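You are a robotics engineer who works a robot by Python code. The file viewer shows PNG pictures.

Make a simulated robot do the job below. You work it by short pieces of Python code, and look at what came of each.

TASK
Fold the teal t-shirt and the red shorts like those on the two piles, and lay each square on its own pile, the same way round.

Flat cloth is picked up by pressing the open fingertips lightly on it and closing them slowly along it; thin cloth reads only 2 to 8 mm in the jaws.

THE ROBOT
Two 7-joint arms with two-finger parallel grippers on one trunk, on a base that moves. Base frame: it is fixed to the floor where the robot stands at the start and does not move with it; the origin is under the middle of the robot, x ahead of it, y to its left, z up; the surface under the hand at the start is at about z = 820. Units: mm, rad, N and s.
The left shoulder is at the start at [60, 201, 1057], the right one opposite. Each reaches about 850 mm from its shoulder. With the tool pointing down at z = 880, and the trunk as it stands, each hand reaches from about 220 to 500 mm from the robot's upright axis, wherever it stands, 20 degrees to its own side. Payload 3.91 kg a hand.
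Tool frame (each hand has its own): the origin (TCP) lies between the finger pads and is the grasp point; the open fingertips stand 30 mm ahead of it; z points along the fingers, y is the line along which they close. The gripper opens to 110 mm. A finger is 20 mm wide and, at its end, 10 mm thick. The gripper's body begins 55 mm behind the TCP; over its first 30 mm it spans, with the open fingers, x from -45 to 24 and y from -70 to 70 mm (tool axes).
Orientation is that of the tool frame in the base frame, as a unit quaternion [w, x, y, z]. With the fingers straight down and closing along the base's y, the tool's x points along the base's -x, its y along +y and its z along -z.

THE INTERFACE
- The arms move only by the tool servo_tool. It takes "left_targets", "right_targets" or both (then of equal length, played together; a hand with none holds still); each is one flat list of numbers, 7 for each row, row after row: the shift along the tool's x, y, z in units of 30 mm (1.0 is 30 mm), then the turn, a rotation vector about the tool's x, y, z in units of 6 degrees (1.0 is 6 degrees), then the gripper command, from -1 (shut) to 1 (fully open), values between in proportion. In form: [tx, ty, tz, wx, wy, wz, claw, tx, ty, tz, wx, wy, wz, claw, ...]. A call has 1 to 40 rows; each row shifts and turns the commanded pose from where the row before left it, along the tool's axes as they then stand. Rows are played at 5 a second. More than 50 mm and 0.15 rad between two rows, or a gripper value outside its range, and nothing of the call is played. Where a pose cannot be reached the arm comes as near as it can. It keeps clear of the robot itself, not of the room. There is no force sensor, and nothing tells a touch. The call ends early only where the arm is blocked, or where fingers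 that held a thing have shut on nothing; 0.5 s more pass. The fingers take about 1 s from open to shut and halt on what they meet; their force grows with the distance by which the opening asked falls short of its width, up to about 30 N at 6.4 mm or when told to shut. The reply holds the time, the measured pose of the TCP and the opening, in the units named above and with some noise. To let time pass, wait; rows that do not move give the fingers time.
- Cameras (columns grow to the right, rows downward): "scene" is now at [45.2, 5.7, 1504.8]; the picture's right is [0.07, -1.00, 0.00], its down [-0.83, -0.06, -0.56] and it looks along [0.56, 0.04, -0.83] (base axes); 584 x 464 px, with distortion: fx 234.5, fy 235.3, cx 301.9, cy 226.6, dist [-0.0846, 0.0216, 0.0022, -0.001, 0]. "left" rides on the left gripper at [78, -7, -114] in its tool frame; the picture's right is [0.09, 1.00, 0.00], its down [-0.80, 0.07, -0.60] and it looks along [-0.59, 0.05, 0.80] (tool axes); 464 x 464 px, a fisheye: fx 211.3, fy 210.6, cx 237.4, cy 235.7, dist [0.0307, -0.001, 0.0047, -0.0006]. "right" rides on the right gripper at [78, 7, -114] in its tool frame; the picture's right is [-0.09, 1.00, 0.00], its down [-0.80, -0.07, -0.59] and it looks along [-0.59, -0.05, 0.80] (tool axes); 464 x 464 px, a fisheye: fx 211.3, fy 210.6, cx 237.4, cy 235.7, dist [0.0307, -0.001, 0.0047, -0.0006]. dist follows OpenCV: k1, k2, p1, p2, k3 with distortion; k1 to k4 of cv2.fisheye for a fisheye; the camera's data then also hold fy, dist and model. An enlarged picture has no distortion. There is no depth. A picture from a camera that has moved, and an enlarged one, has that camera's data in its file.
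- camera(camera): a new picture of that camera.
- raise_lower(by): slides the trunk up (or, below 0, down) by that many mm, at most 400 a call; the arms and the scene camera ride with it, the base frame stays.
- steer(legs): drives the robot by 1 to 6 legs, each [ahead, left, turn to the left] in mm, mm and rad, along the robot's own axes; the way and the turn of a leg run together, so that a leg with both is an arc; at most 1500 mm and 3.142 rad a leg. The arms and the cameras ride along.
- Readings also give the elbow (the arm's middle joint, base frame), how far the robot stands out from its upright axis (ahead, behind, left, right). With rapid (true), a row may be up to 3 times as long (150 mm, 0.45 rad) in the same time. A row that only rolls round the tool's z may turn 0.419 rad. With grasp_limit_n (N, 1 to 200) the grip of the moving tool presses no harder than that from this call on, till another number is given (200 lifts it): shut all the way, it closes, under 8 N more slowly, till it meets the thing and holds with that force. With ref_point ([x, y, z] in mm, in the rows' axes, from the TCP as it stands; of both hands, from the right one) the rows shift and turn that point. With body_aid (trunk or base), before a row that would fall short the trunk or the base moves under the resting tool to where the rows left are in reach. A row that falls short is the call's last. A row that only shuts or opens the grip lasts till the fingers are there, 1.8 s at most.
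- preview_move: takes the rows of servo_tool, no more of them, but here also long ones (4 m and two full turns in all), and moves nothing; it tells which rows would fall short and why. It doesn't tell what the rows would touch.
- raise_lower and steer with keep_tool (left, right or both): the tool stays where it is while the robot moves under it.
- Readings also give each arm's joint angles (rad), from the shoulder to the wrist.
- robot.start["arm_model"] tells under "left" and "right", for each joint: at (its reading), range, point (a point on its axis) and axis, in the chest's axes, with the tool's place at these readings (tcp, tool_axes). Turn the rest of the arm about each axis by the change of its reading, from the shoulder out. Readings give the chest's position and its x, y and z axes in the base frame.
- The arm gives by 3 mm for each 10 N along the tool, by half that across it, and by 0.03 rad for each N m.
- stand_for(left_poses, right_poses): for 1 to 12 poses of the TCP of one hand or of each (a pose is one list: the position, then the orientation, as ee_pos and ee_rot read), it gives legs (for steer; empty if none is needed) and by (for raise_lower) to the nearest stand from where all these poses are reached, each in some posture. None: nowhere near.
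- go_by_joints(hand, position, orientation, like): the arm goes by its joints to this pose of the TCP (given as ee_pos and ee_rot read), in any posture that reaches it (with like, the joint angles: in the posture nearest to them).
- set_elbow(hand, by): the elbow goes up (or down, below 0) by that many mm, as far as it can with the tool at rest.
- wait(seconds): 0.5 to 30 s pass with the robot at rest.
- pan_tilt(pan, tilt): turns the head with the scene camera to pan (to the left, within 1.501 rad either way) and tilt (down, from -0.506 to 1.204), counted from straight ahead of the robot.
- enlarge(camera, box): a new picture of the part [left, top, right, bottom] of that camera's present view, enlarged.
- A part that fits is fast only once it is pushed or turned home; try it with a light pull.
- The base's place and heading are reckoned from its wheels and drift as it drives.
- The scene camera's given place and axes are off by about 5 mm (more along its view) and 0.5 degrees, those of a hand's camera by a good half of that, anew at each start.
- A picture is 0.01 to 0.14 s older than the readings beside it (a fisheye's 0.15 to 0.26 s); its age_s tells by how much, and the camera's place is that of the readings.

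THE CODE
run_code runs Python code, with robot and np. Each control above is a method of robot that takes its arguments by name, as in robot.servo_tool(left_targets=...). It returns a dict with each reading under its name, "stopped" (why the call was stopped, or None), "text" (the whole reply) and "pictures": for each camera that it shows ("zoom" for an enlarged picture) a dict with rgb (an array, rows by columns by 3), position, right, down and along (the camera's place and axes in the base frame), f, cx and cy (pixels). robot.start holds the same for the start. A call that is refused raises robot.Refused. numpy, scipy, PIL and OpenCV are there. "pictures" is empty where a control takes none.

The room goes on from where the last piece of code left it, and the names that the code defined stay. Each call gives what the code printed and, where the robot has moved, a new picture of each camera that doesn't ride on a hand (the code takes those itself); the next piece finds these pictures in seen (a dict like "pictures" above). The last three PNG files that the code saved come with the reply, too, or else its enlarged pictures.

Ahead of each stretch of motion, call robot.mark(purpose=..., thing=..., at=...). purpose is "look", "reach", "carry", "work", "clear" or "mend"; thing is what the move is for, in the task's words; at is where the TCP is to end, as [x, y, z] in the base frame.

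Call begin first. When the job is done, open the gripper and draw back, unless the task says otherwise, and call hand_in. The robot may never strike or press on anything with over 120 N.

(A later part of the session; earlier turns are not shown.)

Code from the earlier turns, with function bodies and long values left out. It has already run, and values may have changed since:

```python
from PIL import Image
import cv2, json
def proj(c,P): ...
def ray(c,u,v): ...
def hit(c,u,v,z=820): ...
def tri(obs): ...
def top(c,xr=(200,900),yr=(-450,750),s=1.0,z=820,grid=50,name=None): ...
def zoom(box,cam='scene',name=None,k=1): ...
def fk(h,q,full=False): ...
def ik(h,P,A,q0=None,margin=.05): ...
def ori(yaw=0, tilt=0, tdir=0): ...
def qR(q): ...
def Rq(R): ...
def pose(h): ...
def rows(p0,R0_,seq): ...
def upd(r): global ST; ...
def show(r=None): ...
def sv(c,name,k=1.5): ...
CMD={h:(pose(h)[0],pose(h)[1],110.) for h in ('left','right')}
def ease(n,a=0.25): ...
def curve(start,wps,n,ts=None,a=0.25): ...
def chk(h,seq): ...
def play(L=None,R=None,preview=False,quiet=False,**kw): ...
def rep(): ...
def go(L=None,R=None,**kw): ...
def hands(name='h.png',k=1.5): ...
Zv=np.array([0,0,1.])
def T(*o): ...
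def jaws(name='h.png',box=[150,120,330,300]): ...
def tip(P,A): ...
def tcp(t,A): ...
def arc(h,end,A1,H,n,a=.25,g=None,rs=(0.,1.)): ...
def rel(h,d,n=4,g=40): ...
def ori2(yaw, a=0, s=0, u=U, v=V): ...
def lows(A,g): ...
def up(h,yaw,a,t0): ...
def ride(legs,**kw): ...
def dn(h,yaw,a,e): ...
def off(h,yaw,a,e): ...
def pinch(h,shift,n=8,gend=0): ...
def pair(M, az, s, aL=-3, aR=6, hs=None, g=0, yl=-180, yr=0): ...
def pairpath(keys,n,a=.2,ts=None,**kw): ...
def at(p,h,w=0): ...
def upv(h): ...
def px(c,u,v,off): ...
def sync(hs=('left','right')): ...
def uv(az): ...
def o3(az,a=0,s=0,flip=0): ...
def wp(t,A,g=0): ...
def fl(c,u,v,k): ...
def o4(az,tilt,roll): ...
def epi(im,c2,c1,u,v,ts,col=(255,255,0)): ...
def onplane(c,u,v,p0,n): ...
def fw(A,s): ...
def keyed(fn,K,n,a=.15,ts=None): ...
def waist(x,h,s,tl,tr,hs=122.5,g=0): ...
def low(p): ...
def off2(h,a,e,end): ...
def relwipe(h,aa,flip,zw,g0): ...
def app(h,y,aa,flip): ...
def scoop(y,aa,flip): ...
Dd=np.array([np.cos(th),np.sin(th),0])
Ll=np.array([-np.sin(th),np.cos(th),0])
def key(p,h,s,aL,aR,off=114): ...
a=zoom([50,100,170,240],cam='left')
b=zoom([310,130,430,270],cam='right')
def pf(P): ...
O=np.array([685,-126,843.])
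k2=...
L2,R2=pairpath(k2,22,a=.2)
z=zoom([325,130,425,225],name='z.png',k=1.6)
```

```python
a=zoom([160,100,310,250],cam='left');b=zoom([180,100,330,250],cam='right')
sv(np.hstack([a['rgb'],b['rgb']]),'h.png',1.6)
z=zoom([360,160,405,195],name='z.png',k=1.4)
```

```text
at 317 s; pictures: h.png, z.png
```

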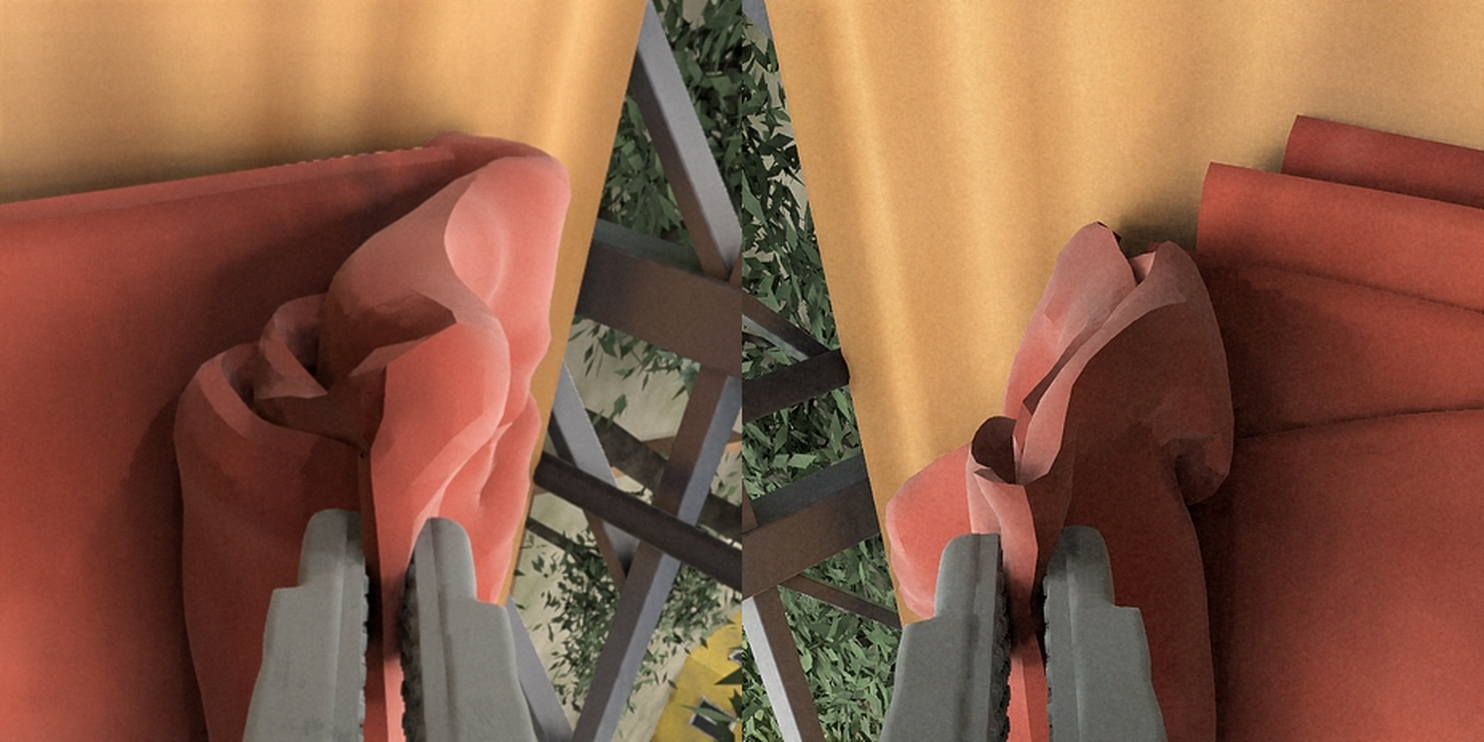

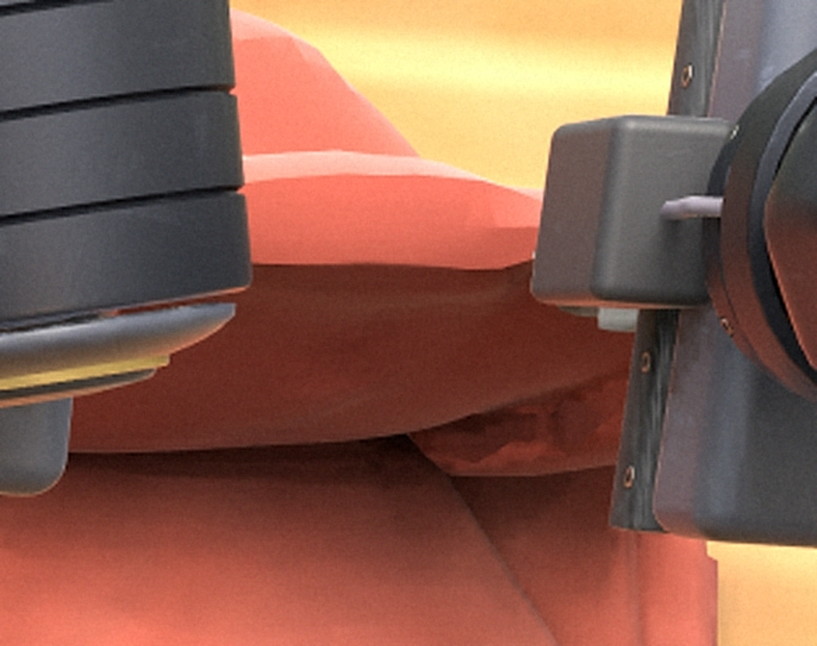

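```python
def PW(p,l,h): return O+p*Dd+l*Ll+h*Zv
def draw(c,k,pts):
    im=np.array(Image.fromarray(c['rgb']).resize((int(c['rgb'].shape[1]*k),int(c['rgb'].shape[0]*k)),Image.LANCZOS))
    for n_,P in pts:
        u=proj(c,np.array(P)[None,None])[0,0]*k
        cv2.circle(im,(int(u[0]),int(u[1])),3,(0,255,255),-1);cv2.putText(im,n_,(int(u[0])+4,int(u[1])),0,.4,(0,0,255),1,cv2.LINE_AA)
    return im
a=zoom([210,100,300,190],cam='left');b=zoom([190,120,290,220],cam='right')
pl=[(f'{p},{h}',PW(p,-3,h)) for p,h in [(160,0),(190,0),(217,0),(240,0),(260,0),(240,-23),(260,-23),(217,25),(240,25),(190,25),(190,50),(217,50),(160,50),(160,25)]]
pr=[(f'{p},{h}',PW(p,-142,h)) for p,h in [(160,0),(190,0),(214,0),(240,0),(260,0),(240,-23),(260,-23),(217,25),(240,25),(190,25),(190,50),(217,50),(240,50)]]
Image.fromarray(np.hstack([draw(a,1.7,pl),draw(b,1.7,pr)])).save('h.png')
z=zoom([340,140,410,195]);Image.fromarray(draw(z,1.6,pr)).save('z.png')
```

```text
at 317 s; pictures: h.png, z.png
```

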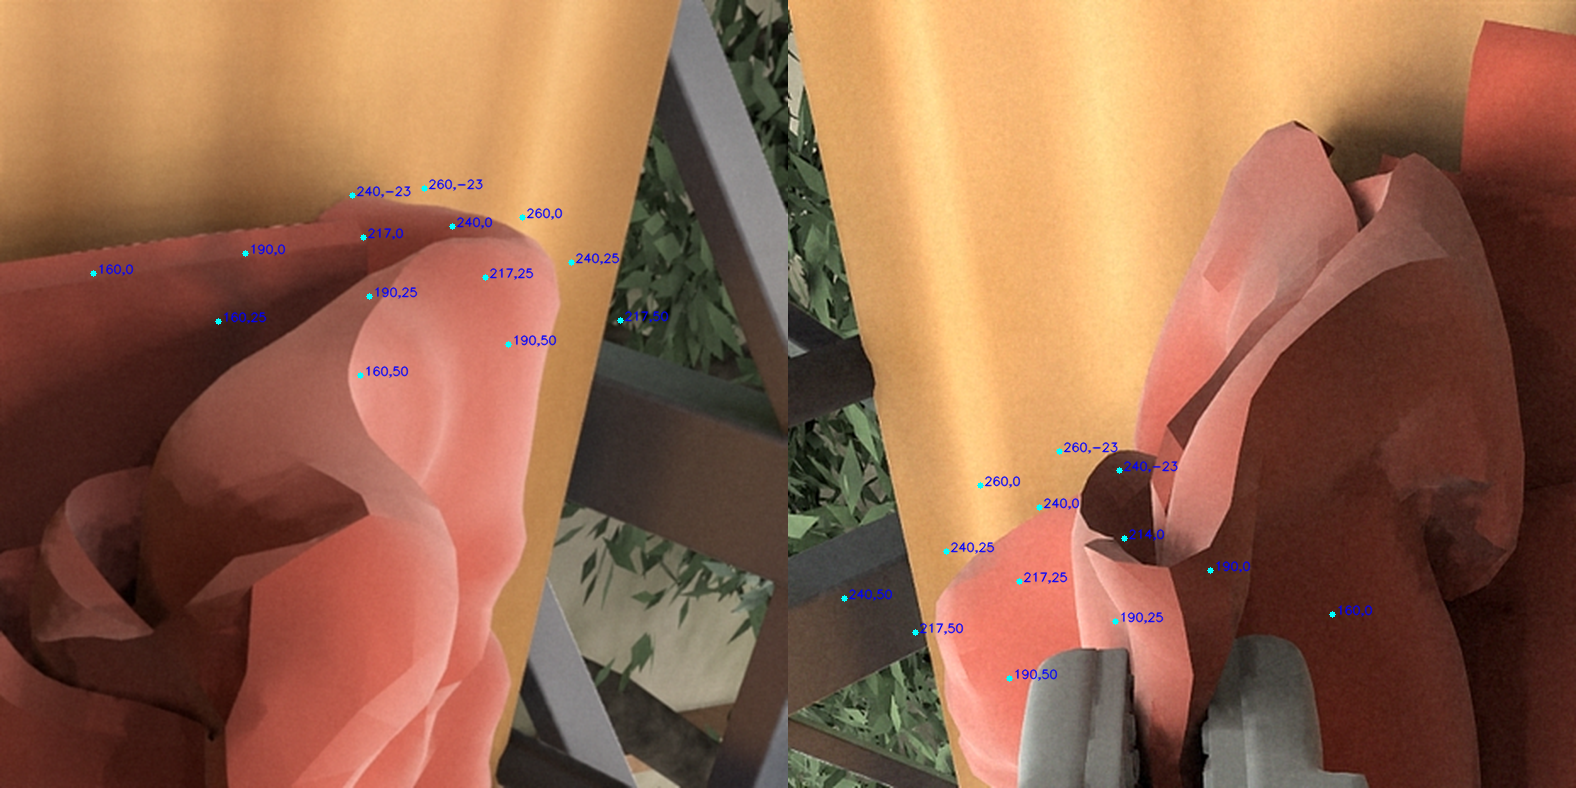

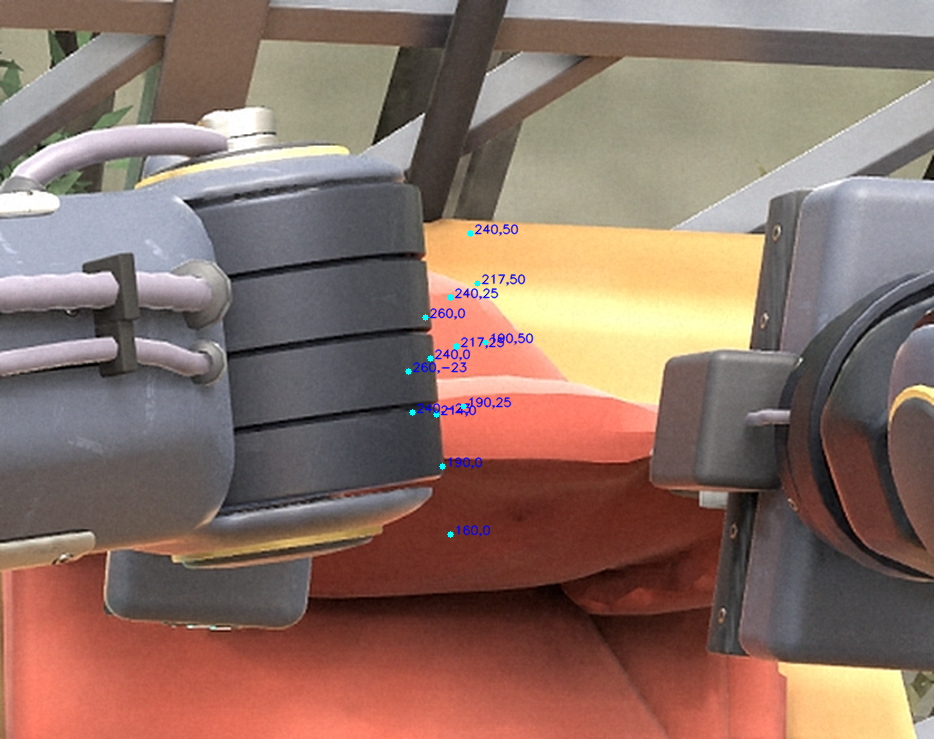

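```python
k3=[key(114.3,83.3,-45.3,-5.6,2.4,112.5),key(85,72,-42,-5,3,112.5),key(58,54,-38,-4,4,112.5),key(36,32,-33,-4,4,112.5),key(24,19,-31,-4,4,112.5)]
L3,R3=pairpath(k3,11,a=.25)
go(L3,R3)
z=zoom([325,130,425,225],name='z.png',k=1.6)
a2,b2=hands()
a=zoom([170,90,340,260],cam='left');b=zoom([130,90,300,260],cam='right')
sv(np.hstack([a['rgb'],b['rgb']]),'h2.png',1.6)
```

```text
left 11 (np.float64(11.8), 0.037)
right 11 (np.float64(11.8), 0.037)
every row is in reach
t 319.7 stopped None chest z 1058.2
  left [ 691.1 -168.2  889.8] err [ 0.3 -0.3  2.1] rot [-0.3 -0.4  0.2] w 7.1 q [-0.274, 1.272, 0.628, 1.251, -1.573, 0.962, -0.145]
  right [ 680.4 -309.8  888.4] err [-1.  -0.   0.7] rot [ 0.  -0.3 -0.1] w 7.1 q [0.175, 0.677, -0.01, 1.716, -0.724, 0.202, -1.175]
at 320 s; pictures: scene, z.png, h.png, h2.png
```

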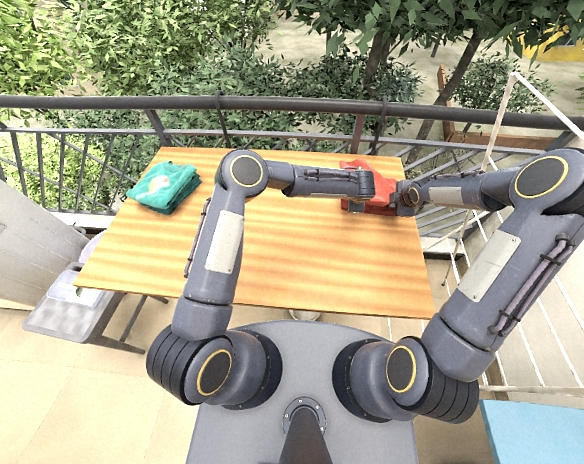

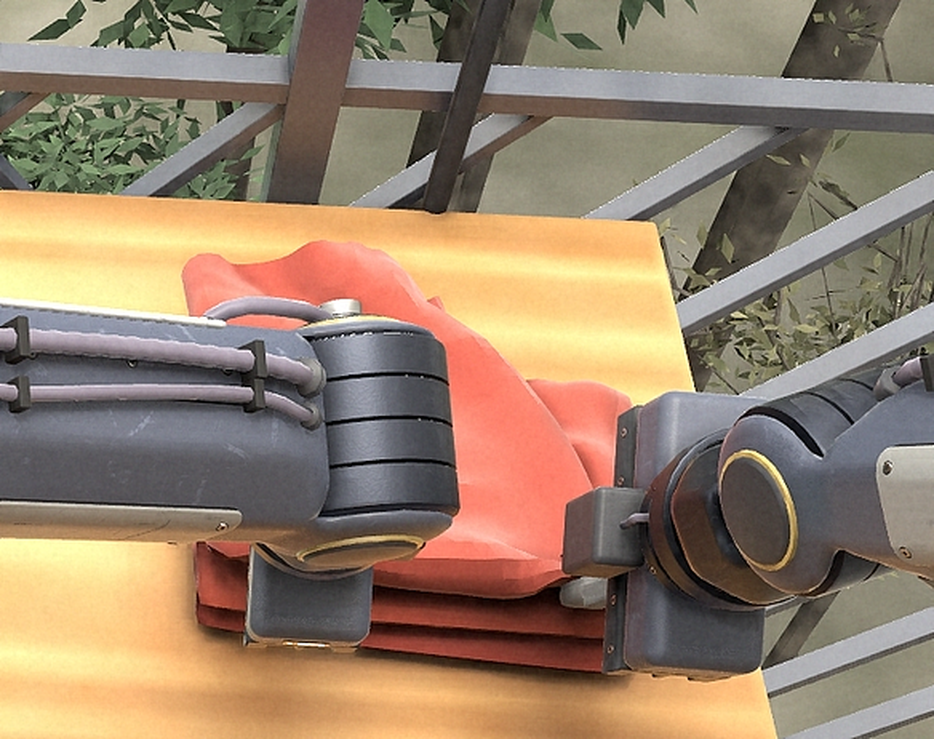

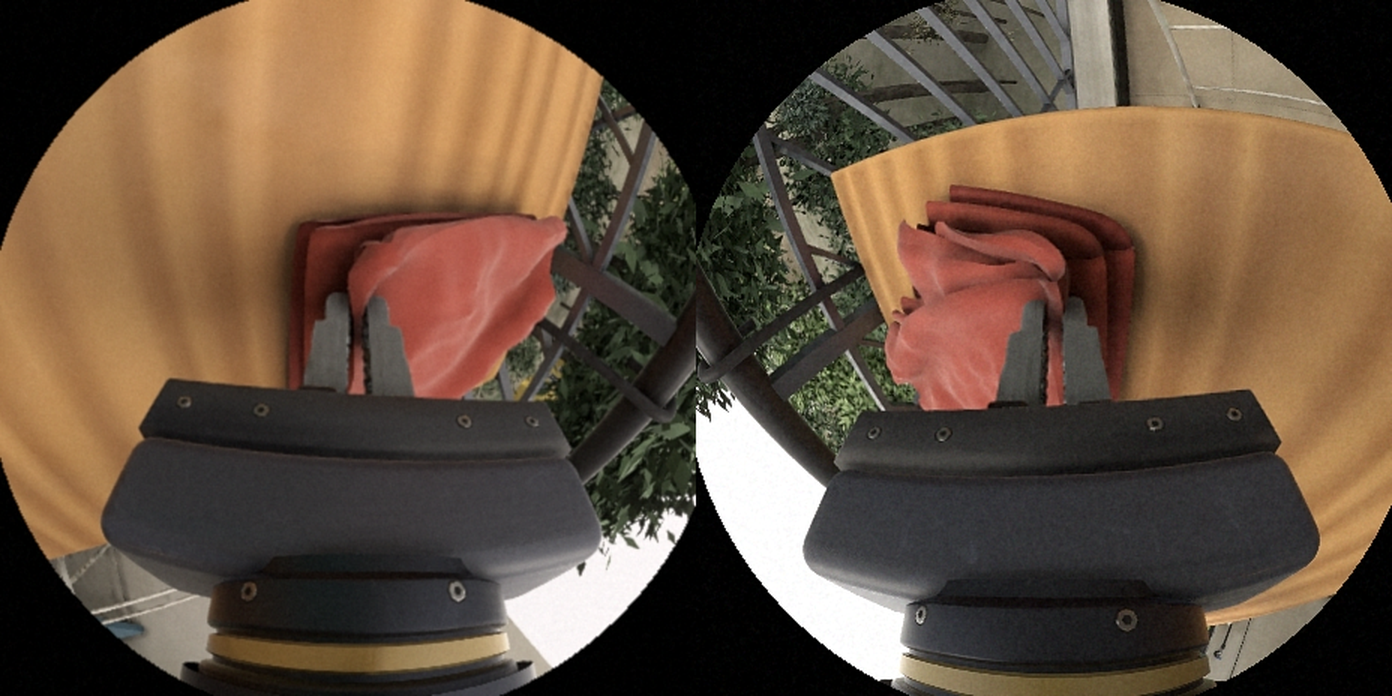

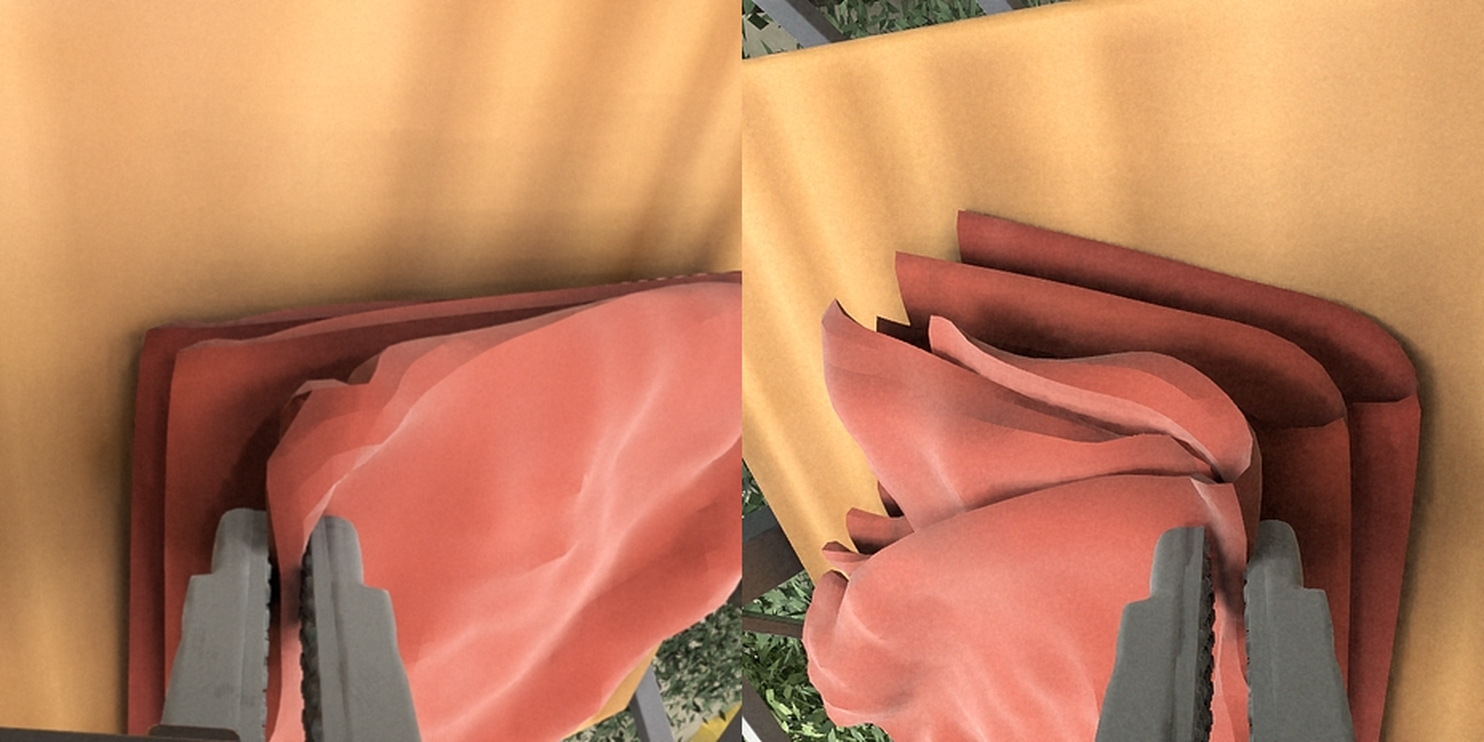

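```python
a=zoom([320,120,400,240],cam='left');b=zoom([105,170,175,270],cam='right')
pl=[(f'{p},{h}',PW(p,-3,h)) for p,h in [(160,0),(190,0),(217,0),(240,-23),(217,25),(240,25),(190,25),(217,50)]]
pr=[(f'{p},{h}',PW(p,-142,h)) for p,h in [(160,0),(190,0),(214,0),(240,-23),(217,25),(240,25),(190,25),(217,50)]]
Image.fromarray(np.hstack([draw(a,1.7,pl),draw(b,1.7,pr)])).save('h.png')
z=zoom([335,145,390,185]);Image.fromarray(draw(z,1.6,pl+pr)).save('z.png')
```

```text
at 320 s; pictures: h.png, z.png
```

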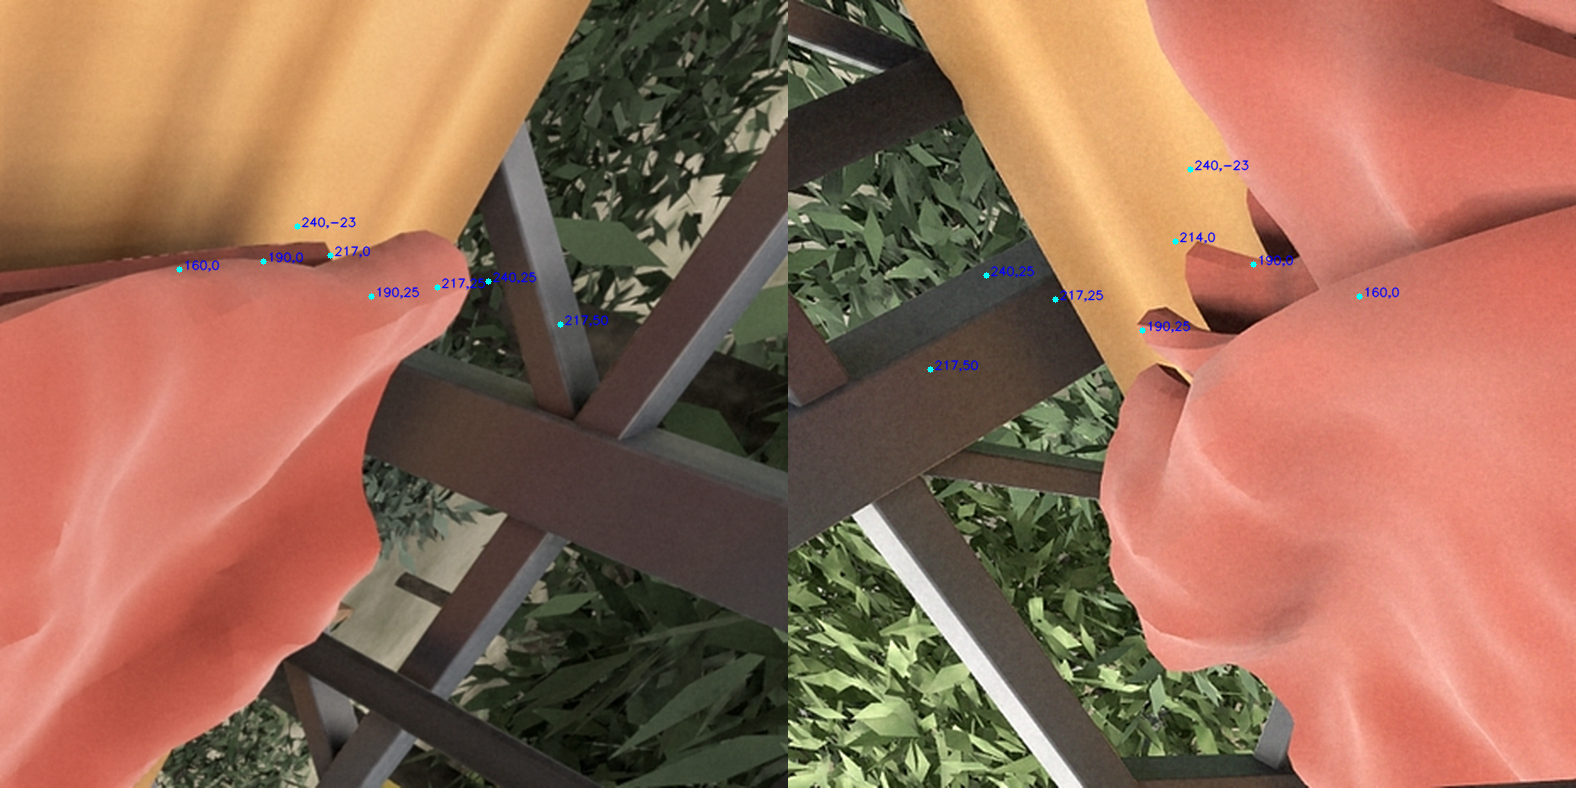

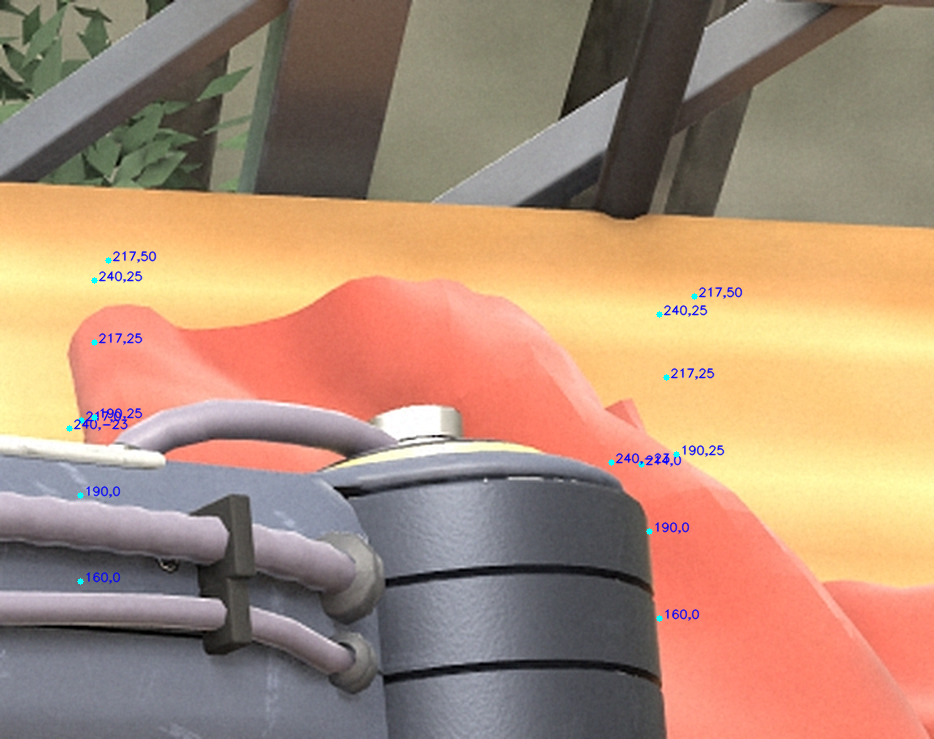

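```python
L4,R4=pairpath([key(24,19,-31,-4,4,112.5),key(18,14,-30,-4,4,112.5)],3,a=.3)
go(L4,R4)
robot.mark(purpose='clear',thing='red shorts (fold)',at=[650,-168,925])
def relw(i):
    h=('left','right')[i];P,A,_=CMD[h];t0=tip(P,A);up=upv(h);g=20;g0=7
    s=[wp(t0+up*(g-g0)/2*f,A,g0+(g-g0)*f) for f in (.5,1,1)]
    ks=[key(0,17,-20,-4,4,112.5),key(-20,16,-10,-4,4,112.5),key(-36,18,-6,-4,4,112.5),key(-44,55,-6,-4,4,112.5)]
    w=[pair(k[:3],k[3],k[4],k[5],k[6],g=g)[i] for k in ks]
    return s+curve(s[-1],w,12)
L,R=relw(0),relw(1)
for l in L: print(pf(tip(l[0],l[1])),l[2])
go(L,R)
show()
z=zoom([325,130,425,225],name='z.png',k=1.6)
a2,b2=hands()
```

```text
left 3 (np.float64(3.0), 0.007)
right 3 (np.float64(3.0), 0.007)
every row is in reach
t 320.6 stopped None chest z 1058.2
  left [ 686.8 -167.9  887.3] err [ 1.5 -0.4  4.4] rot [-0.7 -0.8  0.4] w 8.0 q [-0.272, 1.272, 0.628, 1.264, -1.569, 0.96, -0.134]
  right [ 675.5 -309.3  884.7] err [-0.4  0.1  1.8] rot [ 0.1 -0.5 -0.1] w 7.7 q [0.178, 0.679, -0.009, 1.724, -0.723, 0.204, -1.176]
[ 20.8 -43.5  15.6] 13.5
[ 23.6 -43.5  17.2] 20
[ 23.6 -43.5  17.2] 20
[ 20.2 -43.5  17.3] 20.0
[ 13.3 -43.5  17.3] 20.0
[  2.6 -43.5  17.1] 20.0
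[ -8.8 -43.5  16.4] 20.0
[-20.4 -43.5  16. ] 20.0
[-31.5 -43.5  16.9] 20.0
[-37.3 -43.5  19.2] 20.0
[-40.1 -43.5  24.3] 20.0
[-42.2 -43.5  32.3] 20.0
[-43.6 -43.5  42.7] 20.0
[-44.  -43.5  50.8] 20.0
[-44.  -43.5  55. ] 20.0
left 15 (np.float64(10.5), 0.099)
right 15 (np.float64(10.5), 0.099)
every row is in reach
t 325.7 stopped None chest z 1058.2
  left [ 634.3 -163.3  928.4] err [-0.9  0.9  0.6] rot [-0.4  0.   0.2] w 19.9 q [-0.239, 1.269, 0.827, 1.101, -1.133, 1.307, -0.466]
  right [ 624.8 -305.2  927.3] err [-1.   0.9 -0.5] rot [-0.1 -0.2 -0.2] w 19.6 q [0.257, 0.618, 0.199, 1.573, -0.51, 0.88, -1.358]
t 325.7 stopped None base [108.1, -11.2, -0.041] chest [109.6, -10.0, 1058.2]
left [634.3, -163.3, 928.4] [0.064, 0.729, 0.682, 0.008] w 19.9 q [-0.239, 1.269, 0.827, 1.101, -1.133, 1.307, -0.466] el [488.0, 138.0, 1179.0]
right [624.8, -305.2, 927.3] [0.062, -0.682, 0.728, -0.016] w 19.6 q [0.257, 0.618, 0.199, 1.573, -0.51, 0.88, -1.358] el [340.0, -362.0, 1300.0]
at 326 s; pictures: scene, z.png, h.png
```

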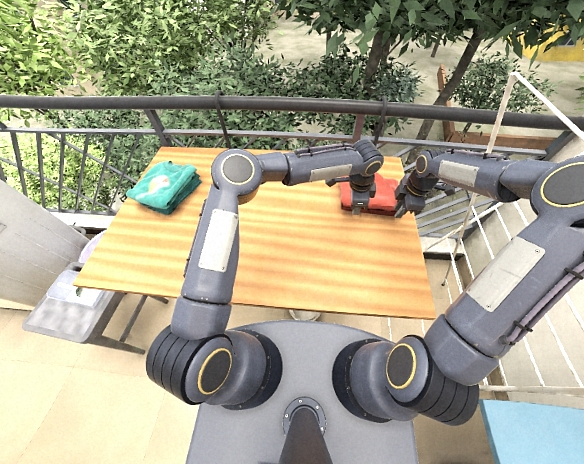

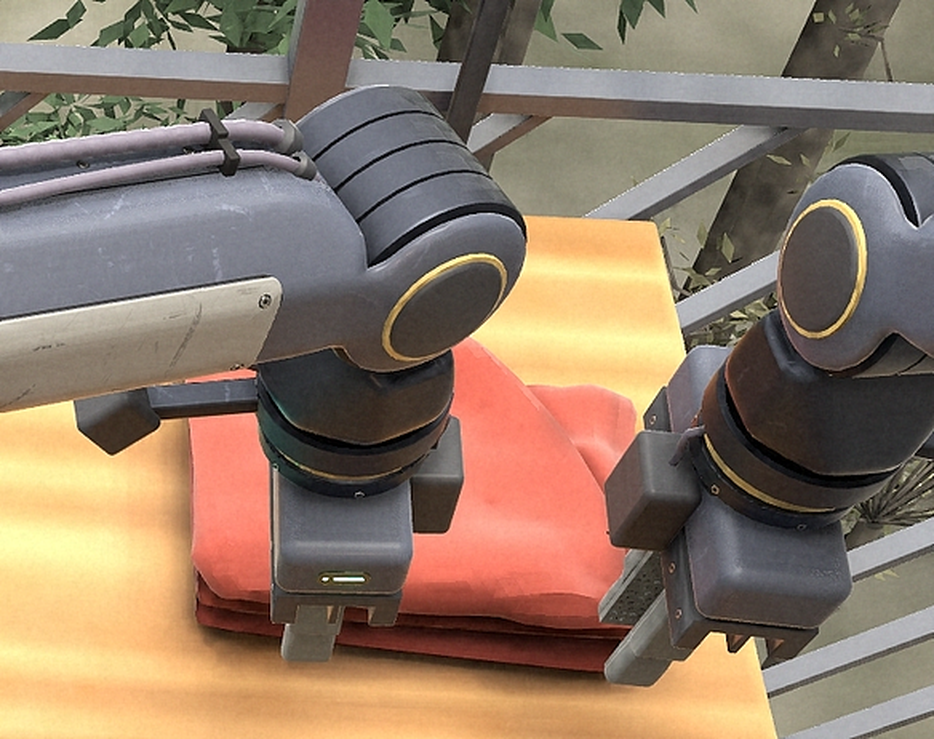

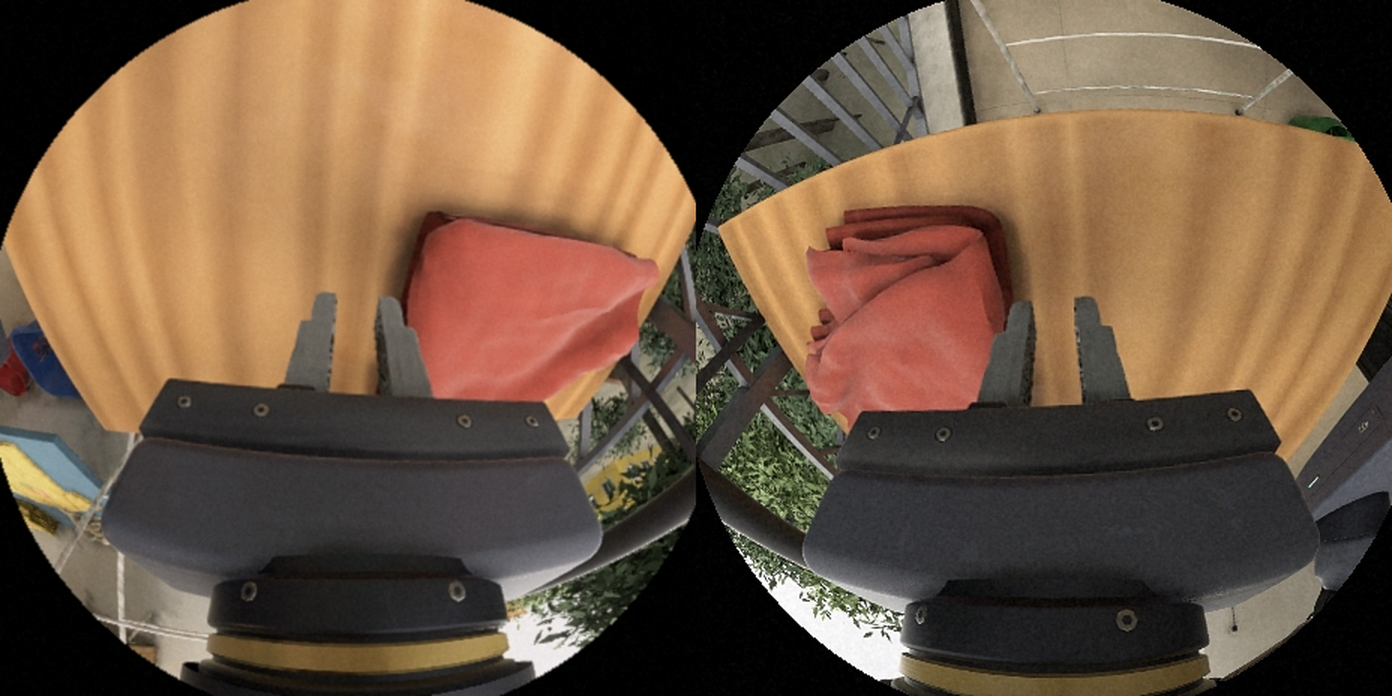

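```python
sync()
AL9=o3(90,-4,-10,-180)
L=curve(CMD['left'],[wp([600,-90,940],o3(88,-4,-8,-180),30),wp([520,150,985],AL9,50)],15,a=.3)
robot.mark(purpose='clear',thing='red shorts',at=[float(x) for x in L[-1][0].round()])
go(L,None)
z=zoom([330,145,410,220],name='z.png',k=1.7)
top(z,xr=(640,960),yr=(-410,-90),s=2.4,z=855,grid=20,name='t.png')
b=zoom([55,120,230,290],cam='right',name='h.png',k=1.7)
```

```text
left 15 (np.float64(30.4), 0.013)
every row is in reach
t 329.3 stopped None chest z 1056.6
  left [ 513.9  152.2 1014.6] err [-0.9  0.1  0.1] rot [ 0.   0.2 -0.2] w 50.8 q [0.829, 0.405, 1.257, 2.039, -0.836, 1.084, -0.723]
  right [ 624.8 -304.4  927.6] err [-0.9  0.5  0.8] rot [-0.2  0.  -0. ] w 19.6 q [0.255, 0.616, 0.201, 1.569, -0.508, 0.885, -1.36]
at 329 s; pictures: scene, z.png, t.png, h.png
```

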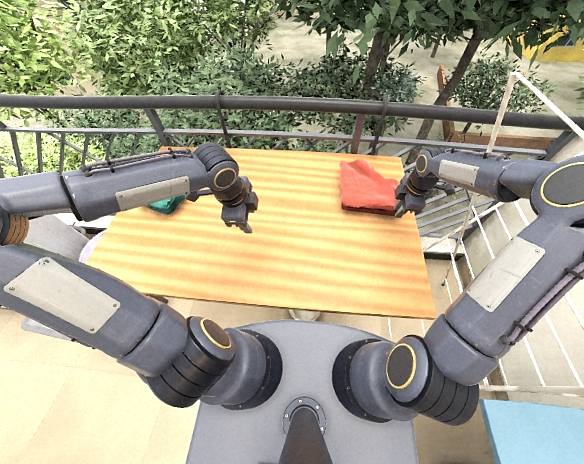

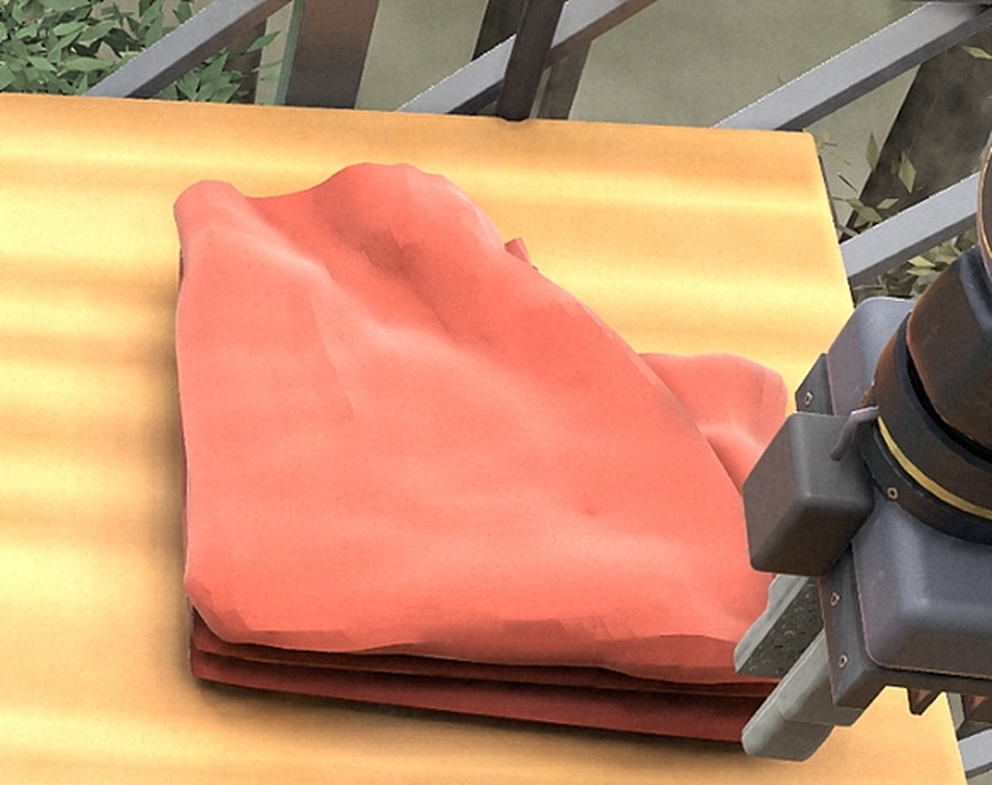

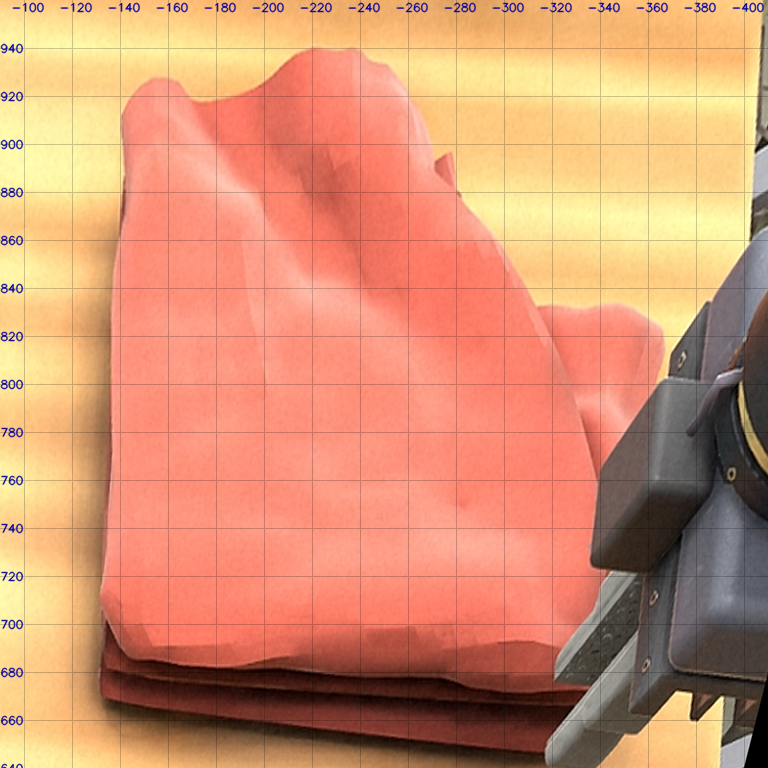

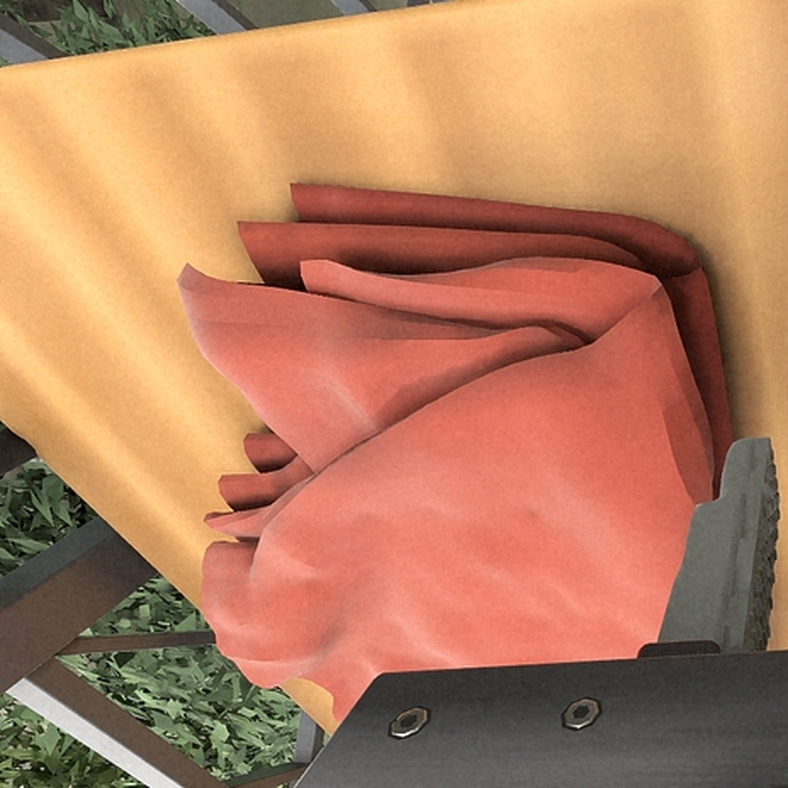

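```python
AS=o3(86.2,4,-24)
R=curve(CMD['right'],[wp(PW(60,-165,78),o3(86.2,4,-13),12),wp(PW(150,-130,80),o3(86.2,4,-21),3),wp(PW(194,-112,68),AS,0)],14,a=.3)
robot.mark(purpose='reach',thing='red shorts (hump in the waistband)',at=[float(x) for x in R[-1][0].round()])
go(None,R)
b=zoom([140,120,330,310],cam='right',name='h.png',k=1.8)
z2=zoom([330,145,410,220],name='z.png',k=1.4)
```

```text
right 14 (np.float64(22.7), 0.033)
every row is in reach
t 333.1 stopped None chest z 1056.6
  left [ 514.   152.4 1014.4] err [-0.8  0.3 -0.1] rot [ 0.   0.2 -0.2] w 50.8 q [0.829, 0.405, 1.257, 2.04, -0.834, 1.082, -0.721]
  right [ 858.7 -252.8  940. ] err [-0.2 -0.9  1.7] rot [ 0.  0. -0.] w 0.0 q [0.054, 1.168, 0.218, 0.602, -0.545, 0.995, -1.438]
at 333 s; pictures: scene, h.png, z.png
```

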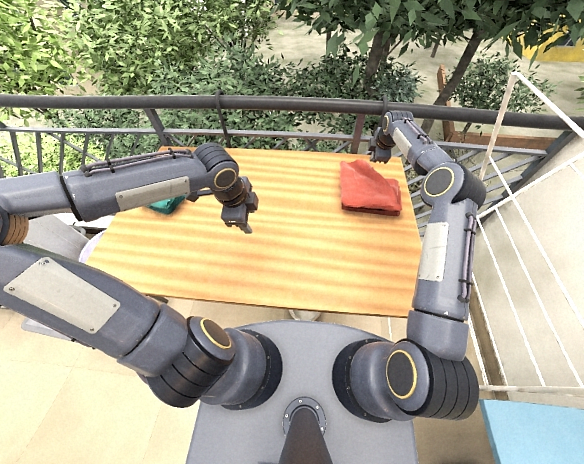

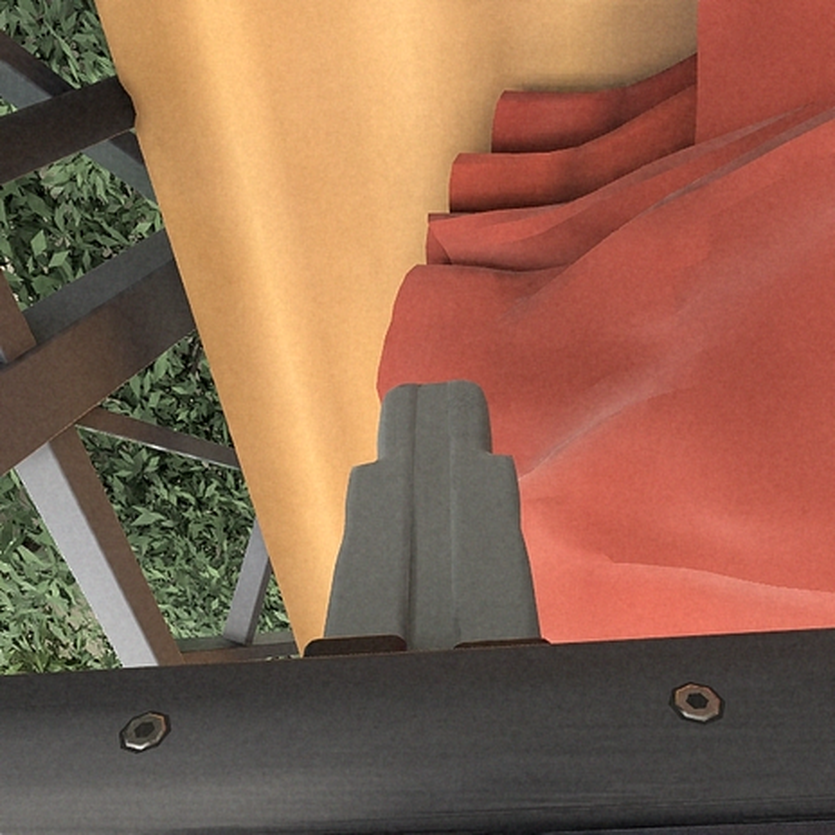

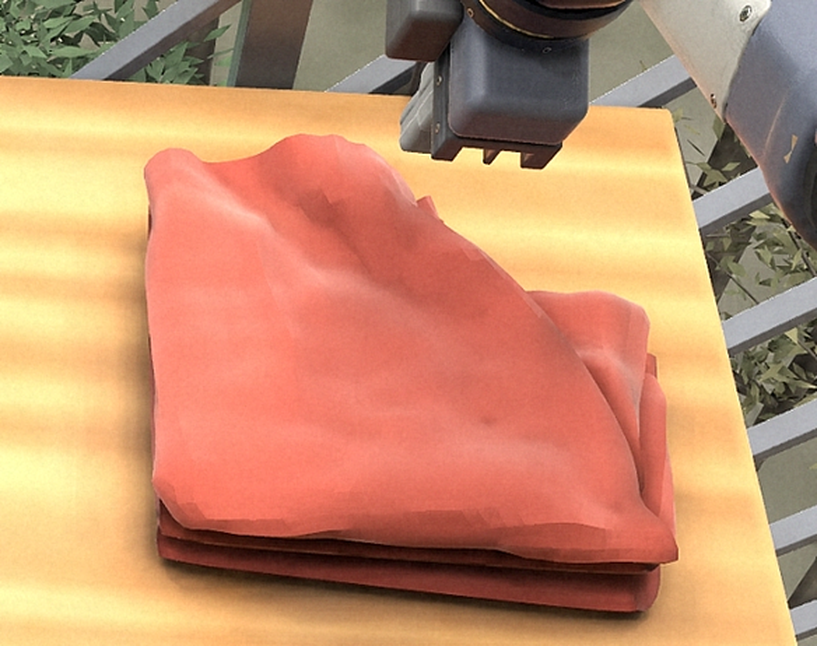

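```python
p,e=T((z2,429,197,1.4),(b,430,215,1.8));print('lower half corner',pf(p),e)
for hh in (-12,-5,0,5,10,15,20,25):
    print(hh,'pile bottom',pf(hit(b,503/1.8,92/1.8,843+hh)),'pile top',pf(hit(b,455/1.8,155/1.8,843+hh)),'top corner',pf(hit(b,415/1.8,266/1.8,843+hh)))
al=zoom([260,230,380,350],cam='left',name='a.png',k=1.6)
im=b2['rgb'][190:290,55:135];sv(im,'b.png',8)
print(b2['position'])
```

```text
lower half corner [ 213.2 -134.6   18.8] [0.9 0.9]
-12 pile bottom [ 205.6 -153.7  -12. ] pile top [ 219.6 -138.4  -12. ] top corner [ 234.9 -106.4  -12. ]
-5 pile bottom [ 203.1 -155.3   -5. ] pile top [ 216.6 -140.6   -5. ] top corner [ 231.4 -109.6   -5. ]
0 pile bottom [ 201.3 -156.4    0. ] pile top [ 214.5 -142.1    0. ] top corner [ 228.9 -111.9    0. ]
5 pile bottom [ 199.5 -157.6    5. ] pile top [ 212.3 -143.6    5. ] top corner [ 226.4 -114.2    5. ]
10 pile bottom [ 197.7 -158.8   10. ] pile top [ 210.2 -145.2   10. ] top corner [ 223.9 -116.6   10. ]
15 pile bottom [ 195.9 -159.9   15. ] pile top [ 208.1 -146.7   15. ] top corner [ 221.4 -118.9   15. ]
20 pile bottom [ 194.1 -161.1   20. ] pile top [ 205.9 -148.2   20. ] top corner [ 218.8 -121.2   20. ]
25 pile bottom [ 192.3 -162.2   25. ] pile top [ 203.8 -149.8   25. ] top corner [ 216.3 -123.5   25. ]
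[ 600.7 -389.5 1033.9]
at 333 s; pictures: a.png, b.png
```

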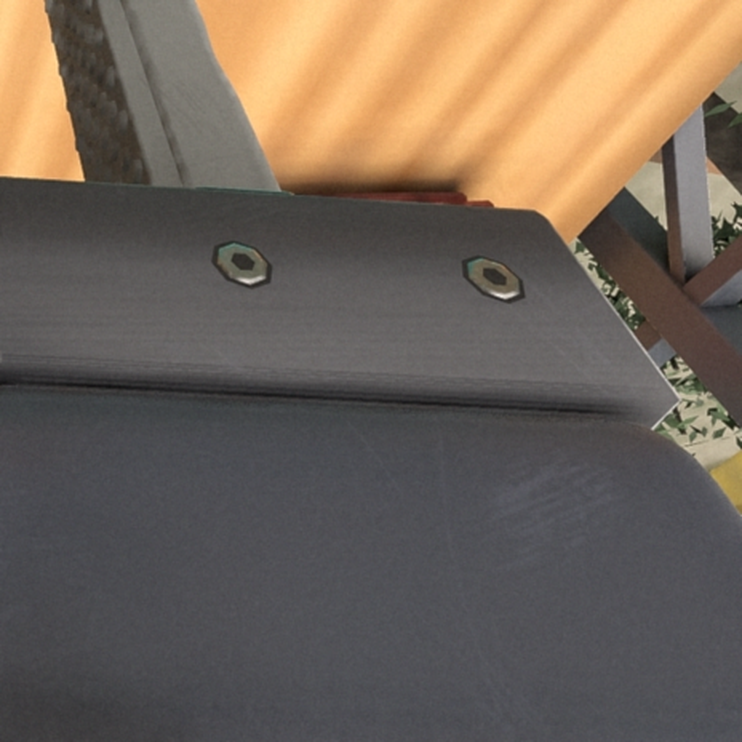

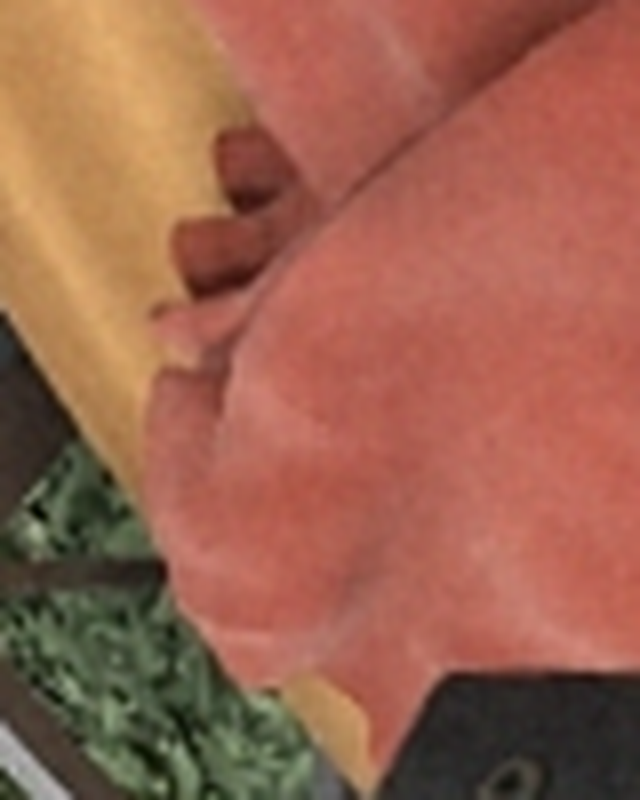

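```python
def q(u,v): return (b2,55+u/8-.5,190+v/8-.5,1)
for n_,o in dict(pb=((b,503,92,1.8),q(218,132)),pt=((b,455,155,1.8),q(176,222)),low=((b,430,215,1.8),q(156,305)),top=((b,415,266,1.8),q(158,370))).items():
    p,e=T(*o);print(n_,pf(p),e)
# hump apex from the scene, assuming its end is at p=214
for u,v in [(305,135),(340,137),(380,160),(235,161),(170,150)]:
    best=min(((abs(pf(hit(z2,u/1.4,v/1.4,zz))[0]-218),zz) for zz in range(840,920)));print(u,v,pf(hit(z2,u/1.4,v/1.4,best[1])))
```

```text
pb [ 207.3 -152.1  -17.1] [0.4 0.4]
pt [ 216.  -140.7   -3.7] [0.3 0.3]
low [ 218.7 -129.9    8.7] [0.1 0.1]
top [ 221.4 -118.6   14.7] [0.2 0.2]
305 135 [218.1 -70.9  46. ]
340 137 [218.2 -87.2  46. ]
380 160 [ 218.2 -108.6   34. ]
235 161 [218.2 -41.2  28. ]
170 150 [218.3  -9.6  32. ]
at 333 s; pictures: none, as the robot has not moved
```

```python
AS=o3(86.2,4,-27)
R=curve(CMD['right'],[wp(PW(206,-128,44),AS,0),wp(PW(208,-121,24),AS,0),wp(PW(208,-113,14.5),AS,0)],8,a=.3)
robot.mark(purpose='work',thing='red shorts (smooth the waistband)',at=[float(x) for x in tcp(PW(208,-145,15),AS).round()])
go(None,R)
b=zoom([150,130,320,300],cam='right',name='h.png',k=1.7)
z2=zoom([330,145,410,220],name='z.png',k=1.4)
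```

```text
right 8 (np.float64(10.6), 0.017)
every row is in reach
t 335.0 stopped None chest z 1056.7
  left [ 513.9  152.3 1014.5] err [-0.9  0.2  0. ] rot [ 0.   0.2 -0.2] w 50.8 q [0.829, 0.403, 1.258, 2.04, -0.834, 1.082, -0.721]
  right [ 871.1 -255.   886.7] err [-0.3 -1.3  2.5] rot [-0.3  0.1  0.1] w 0.0 q [0.082, 1.251, 0.199, 0.609, -0.562, 0.848, -1.436]
at 335 s; pictures: scene, h.png, z.png
```

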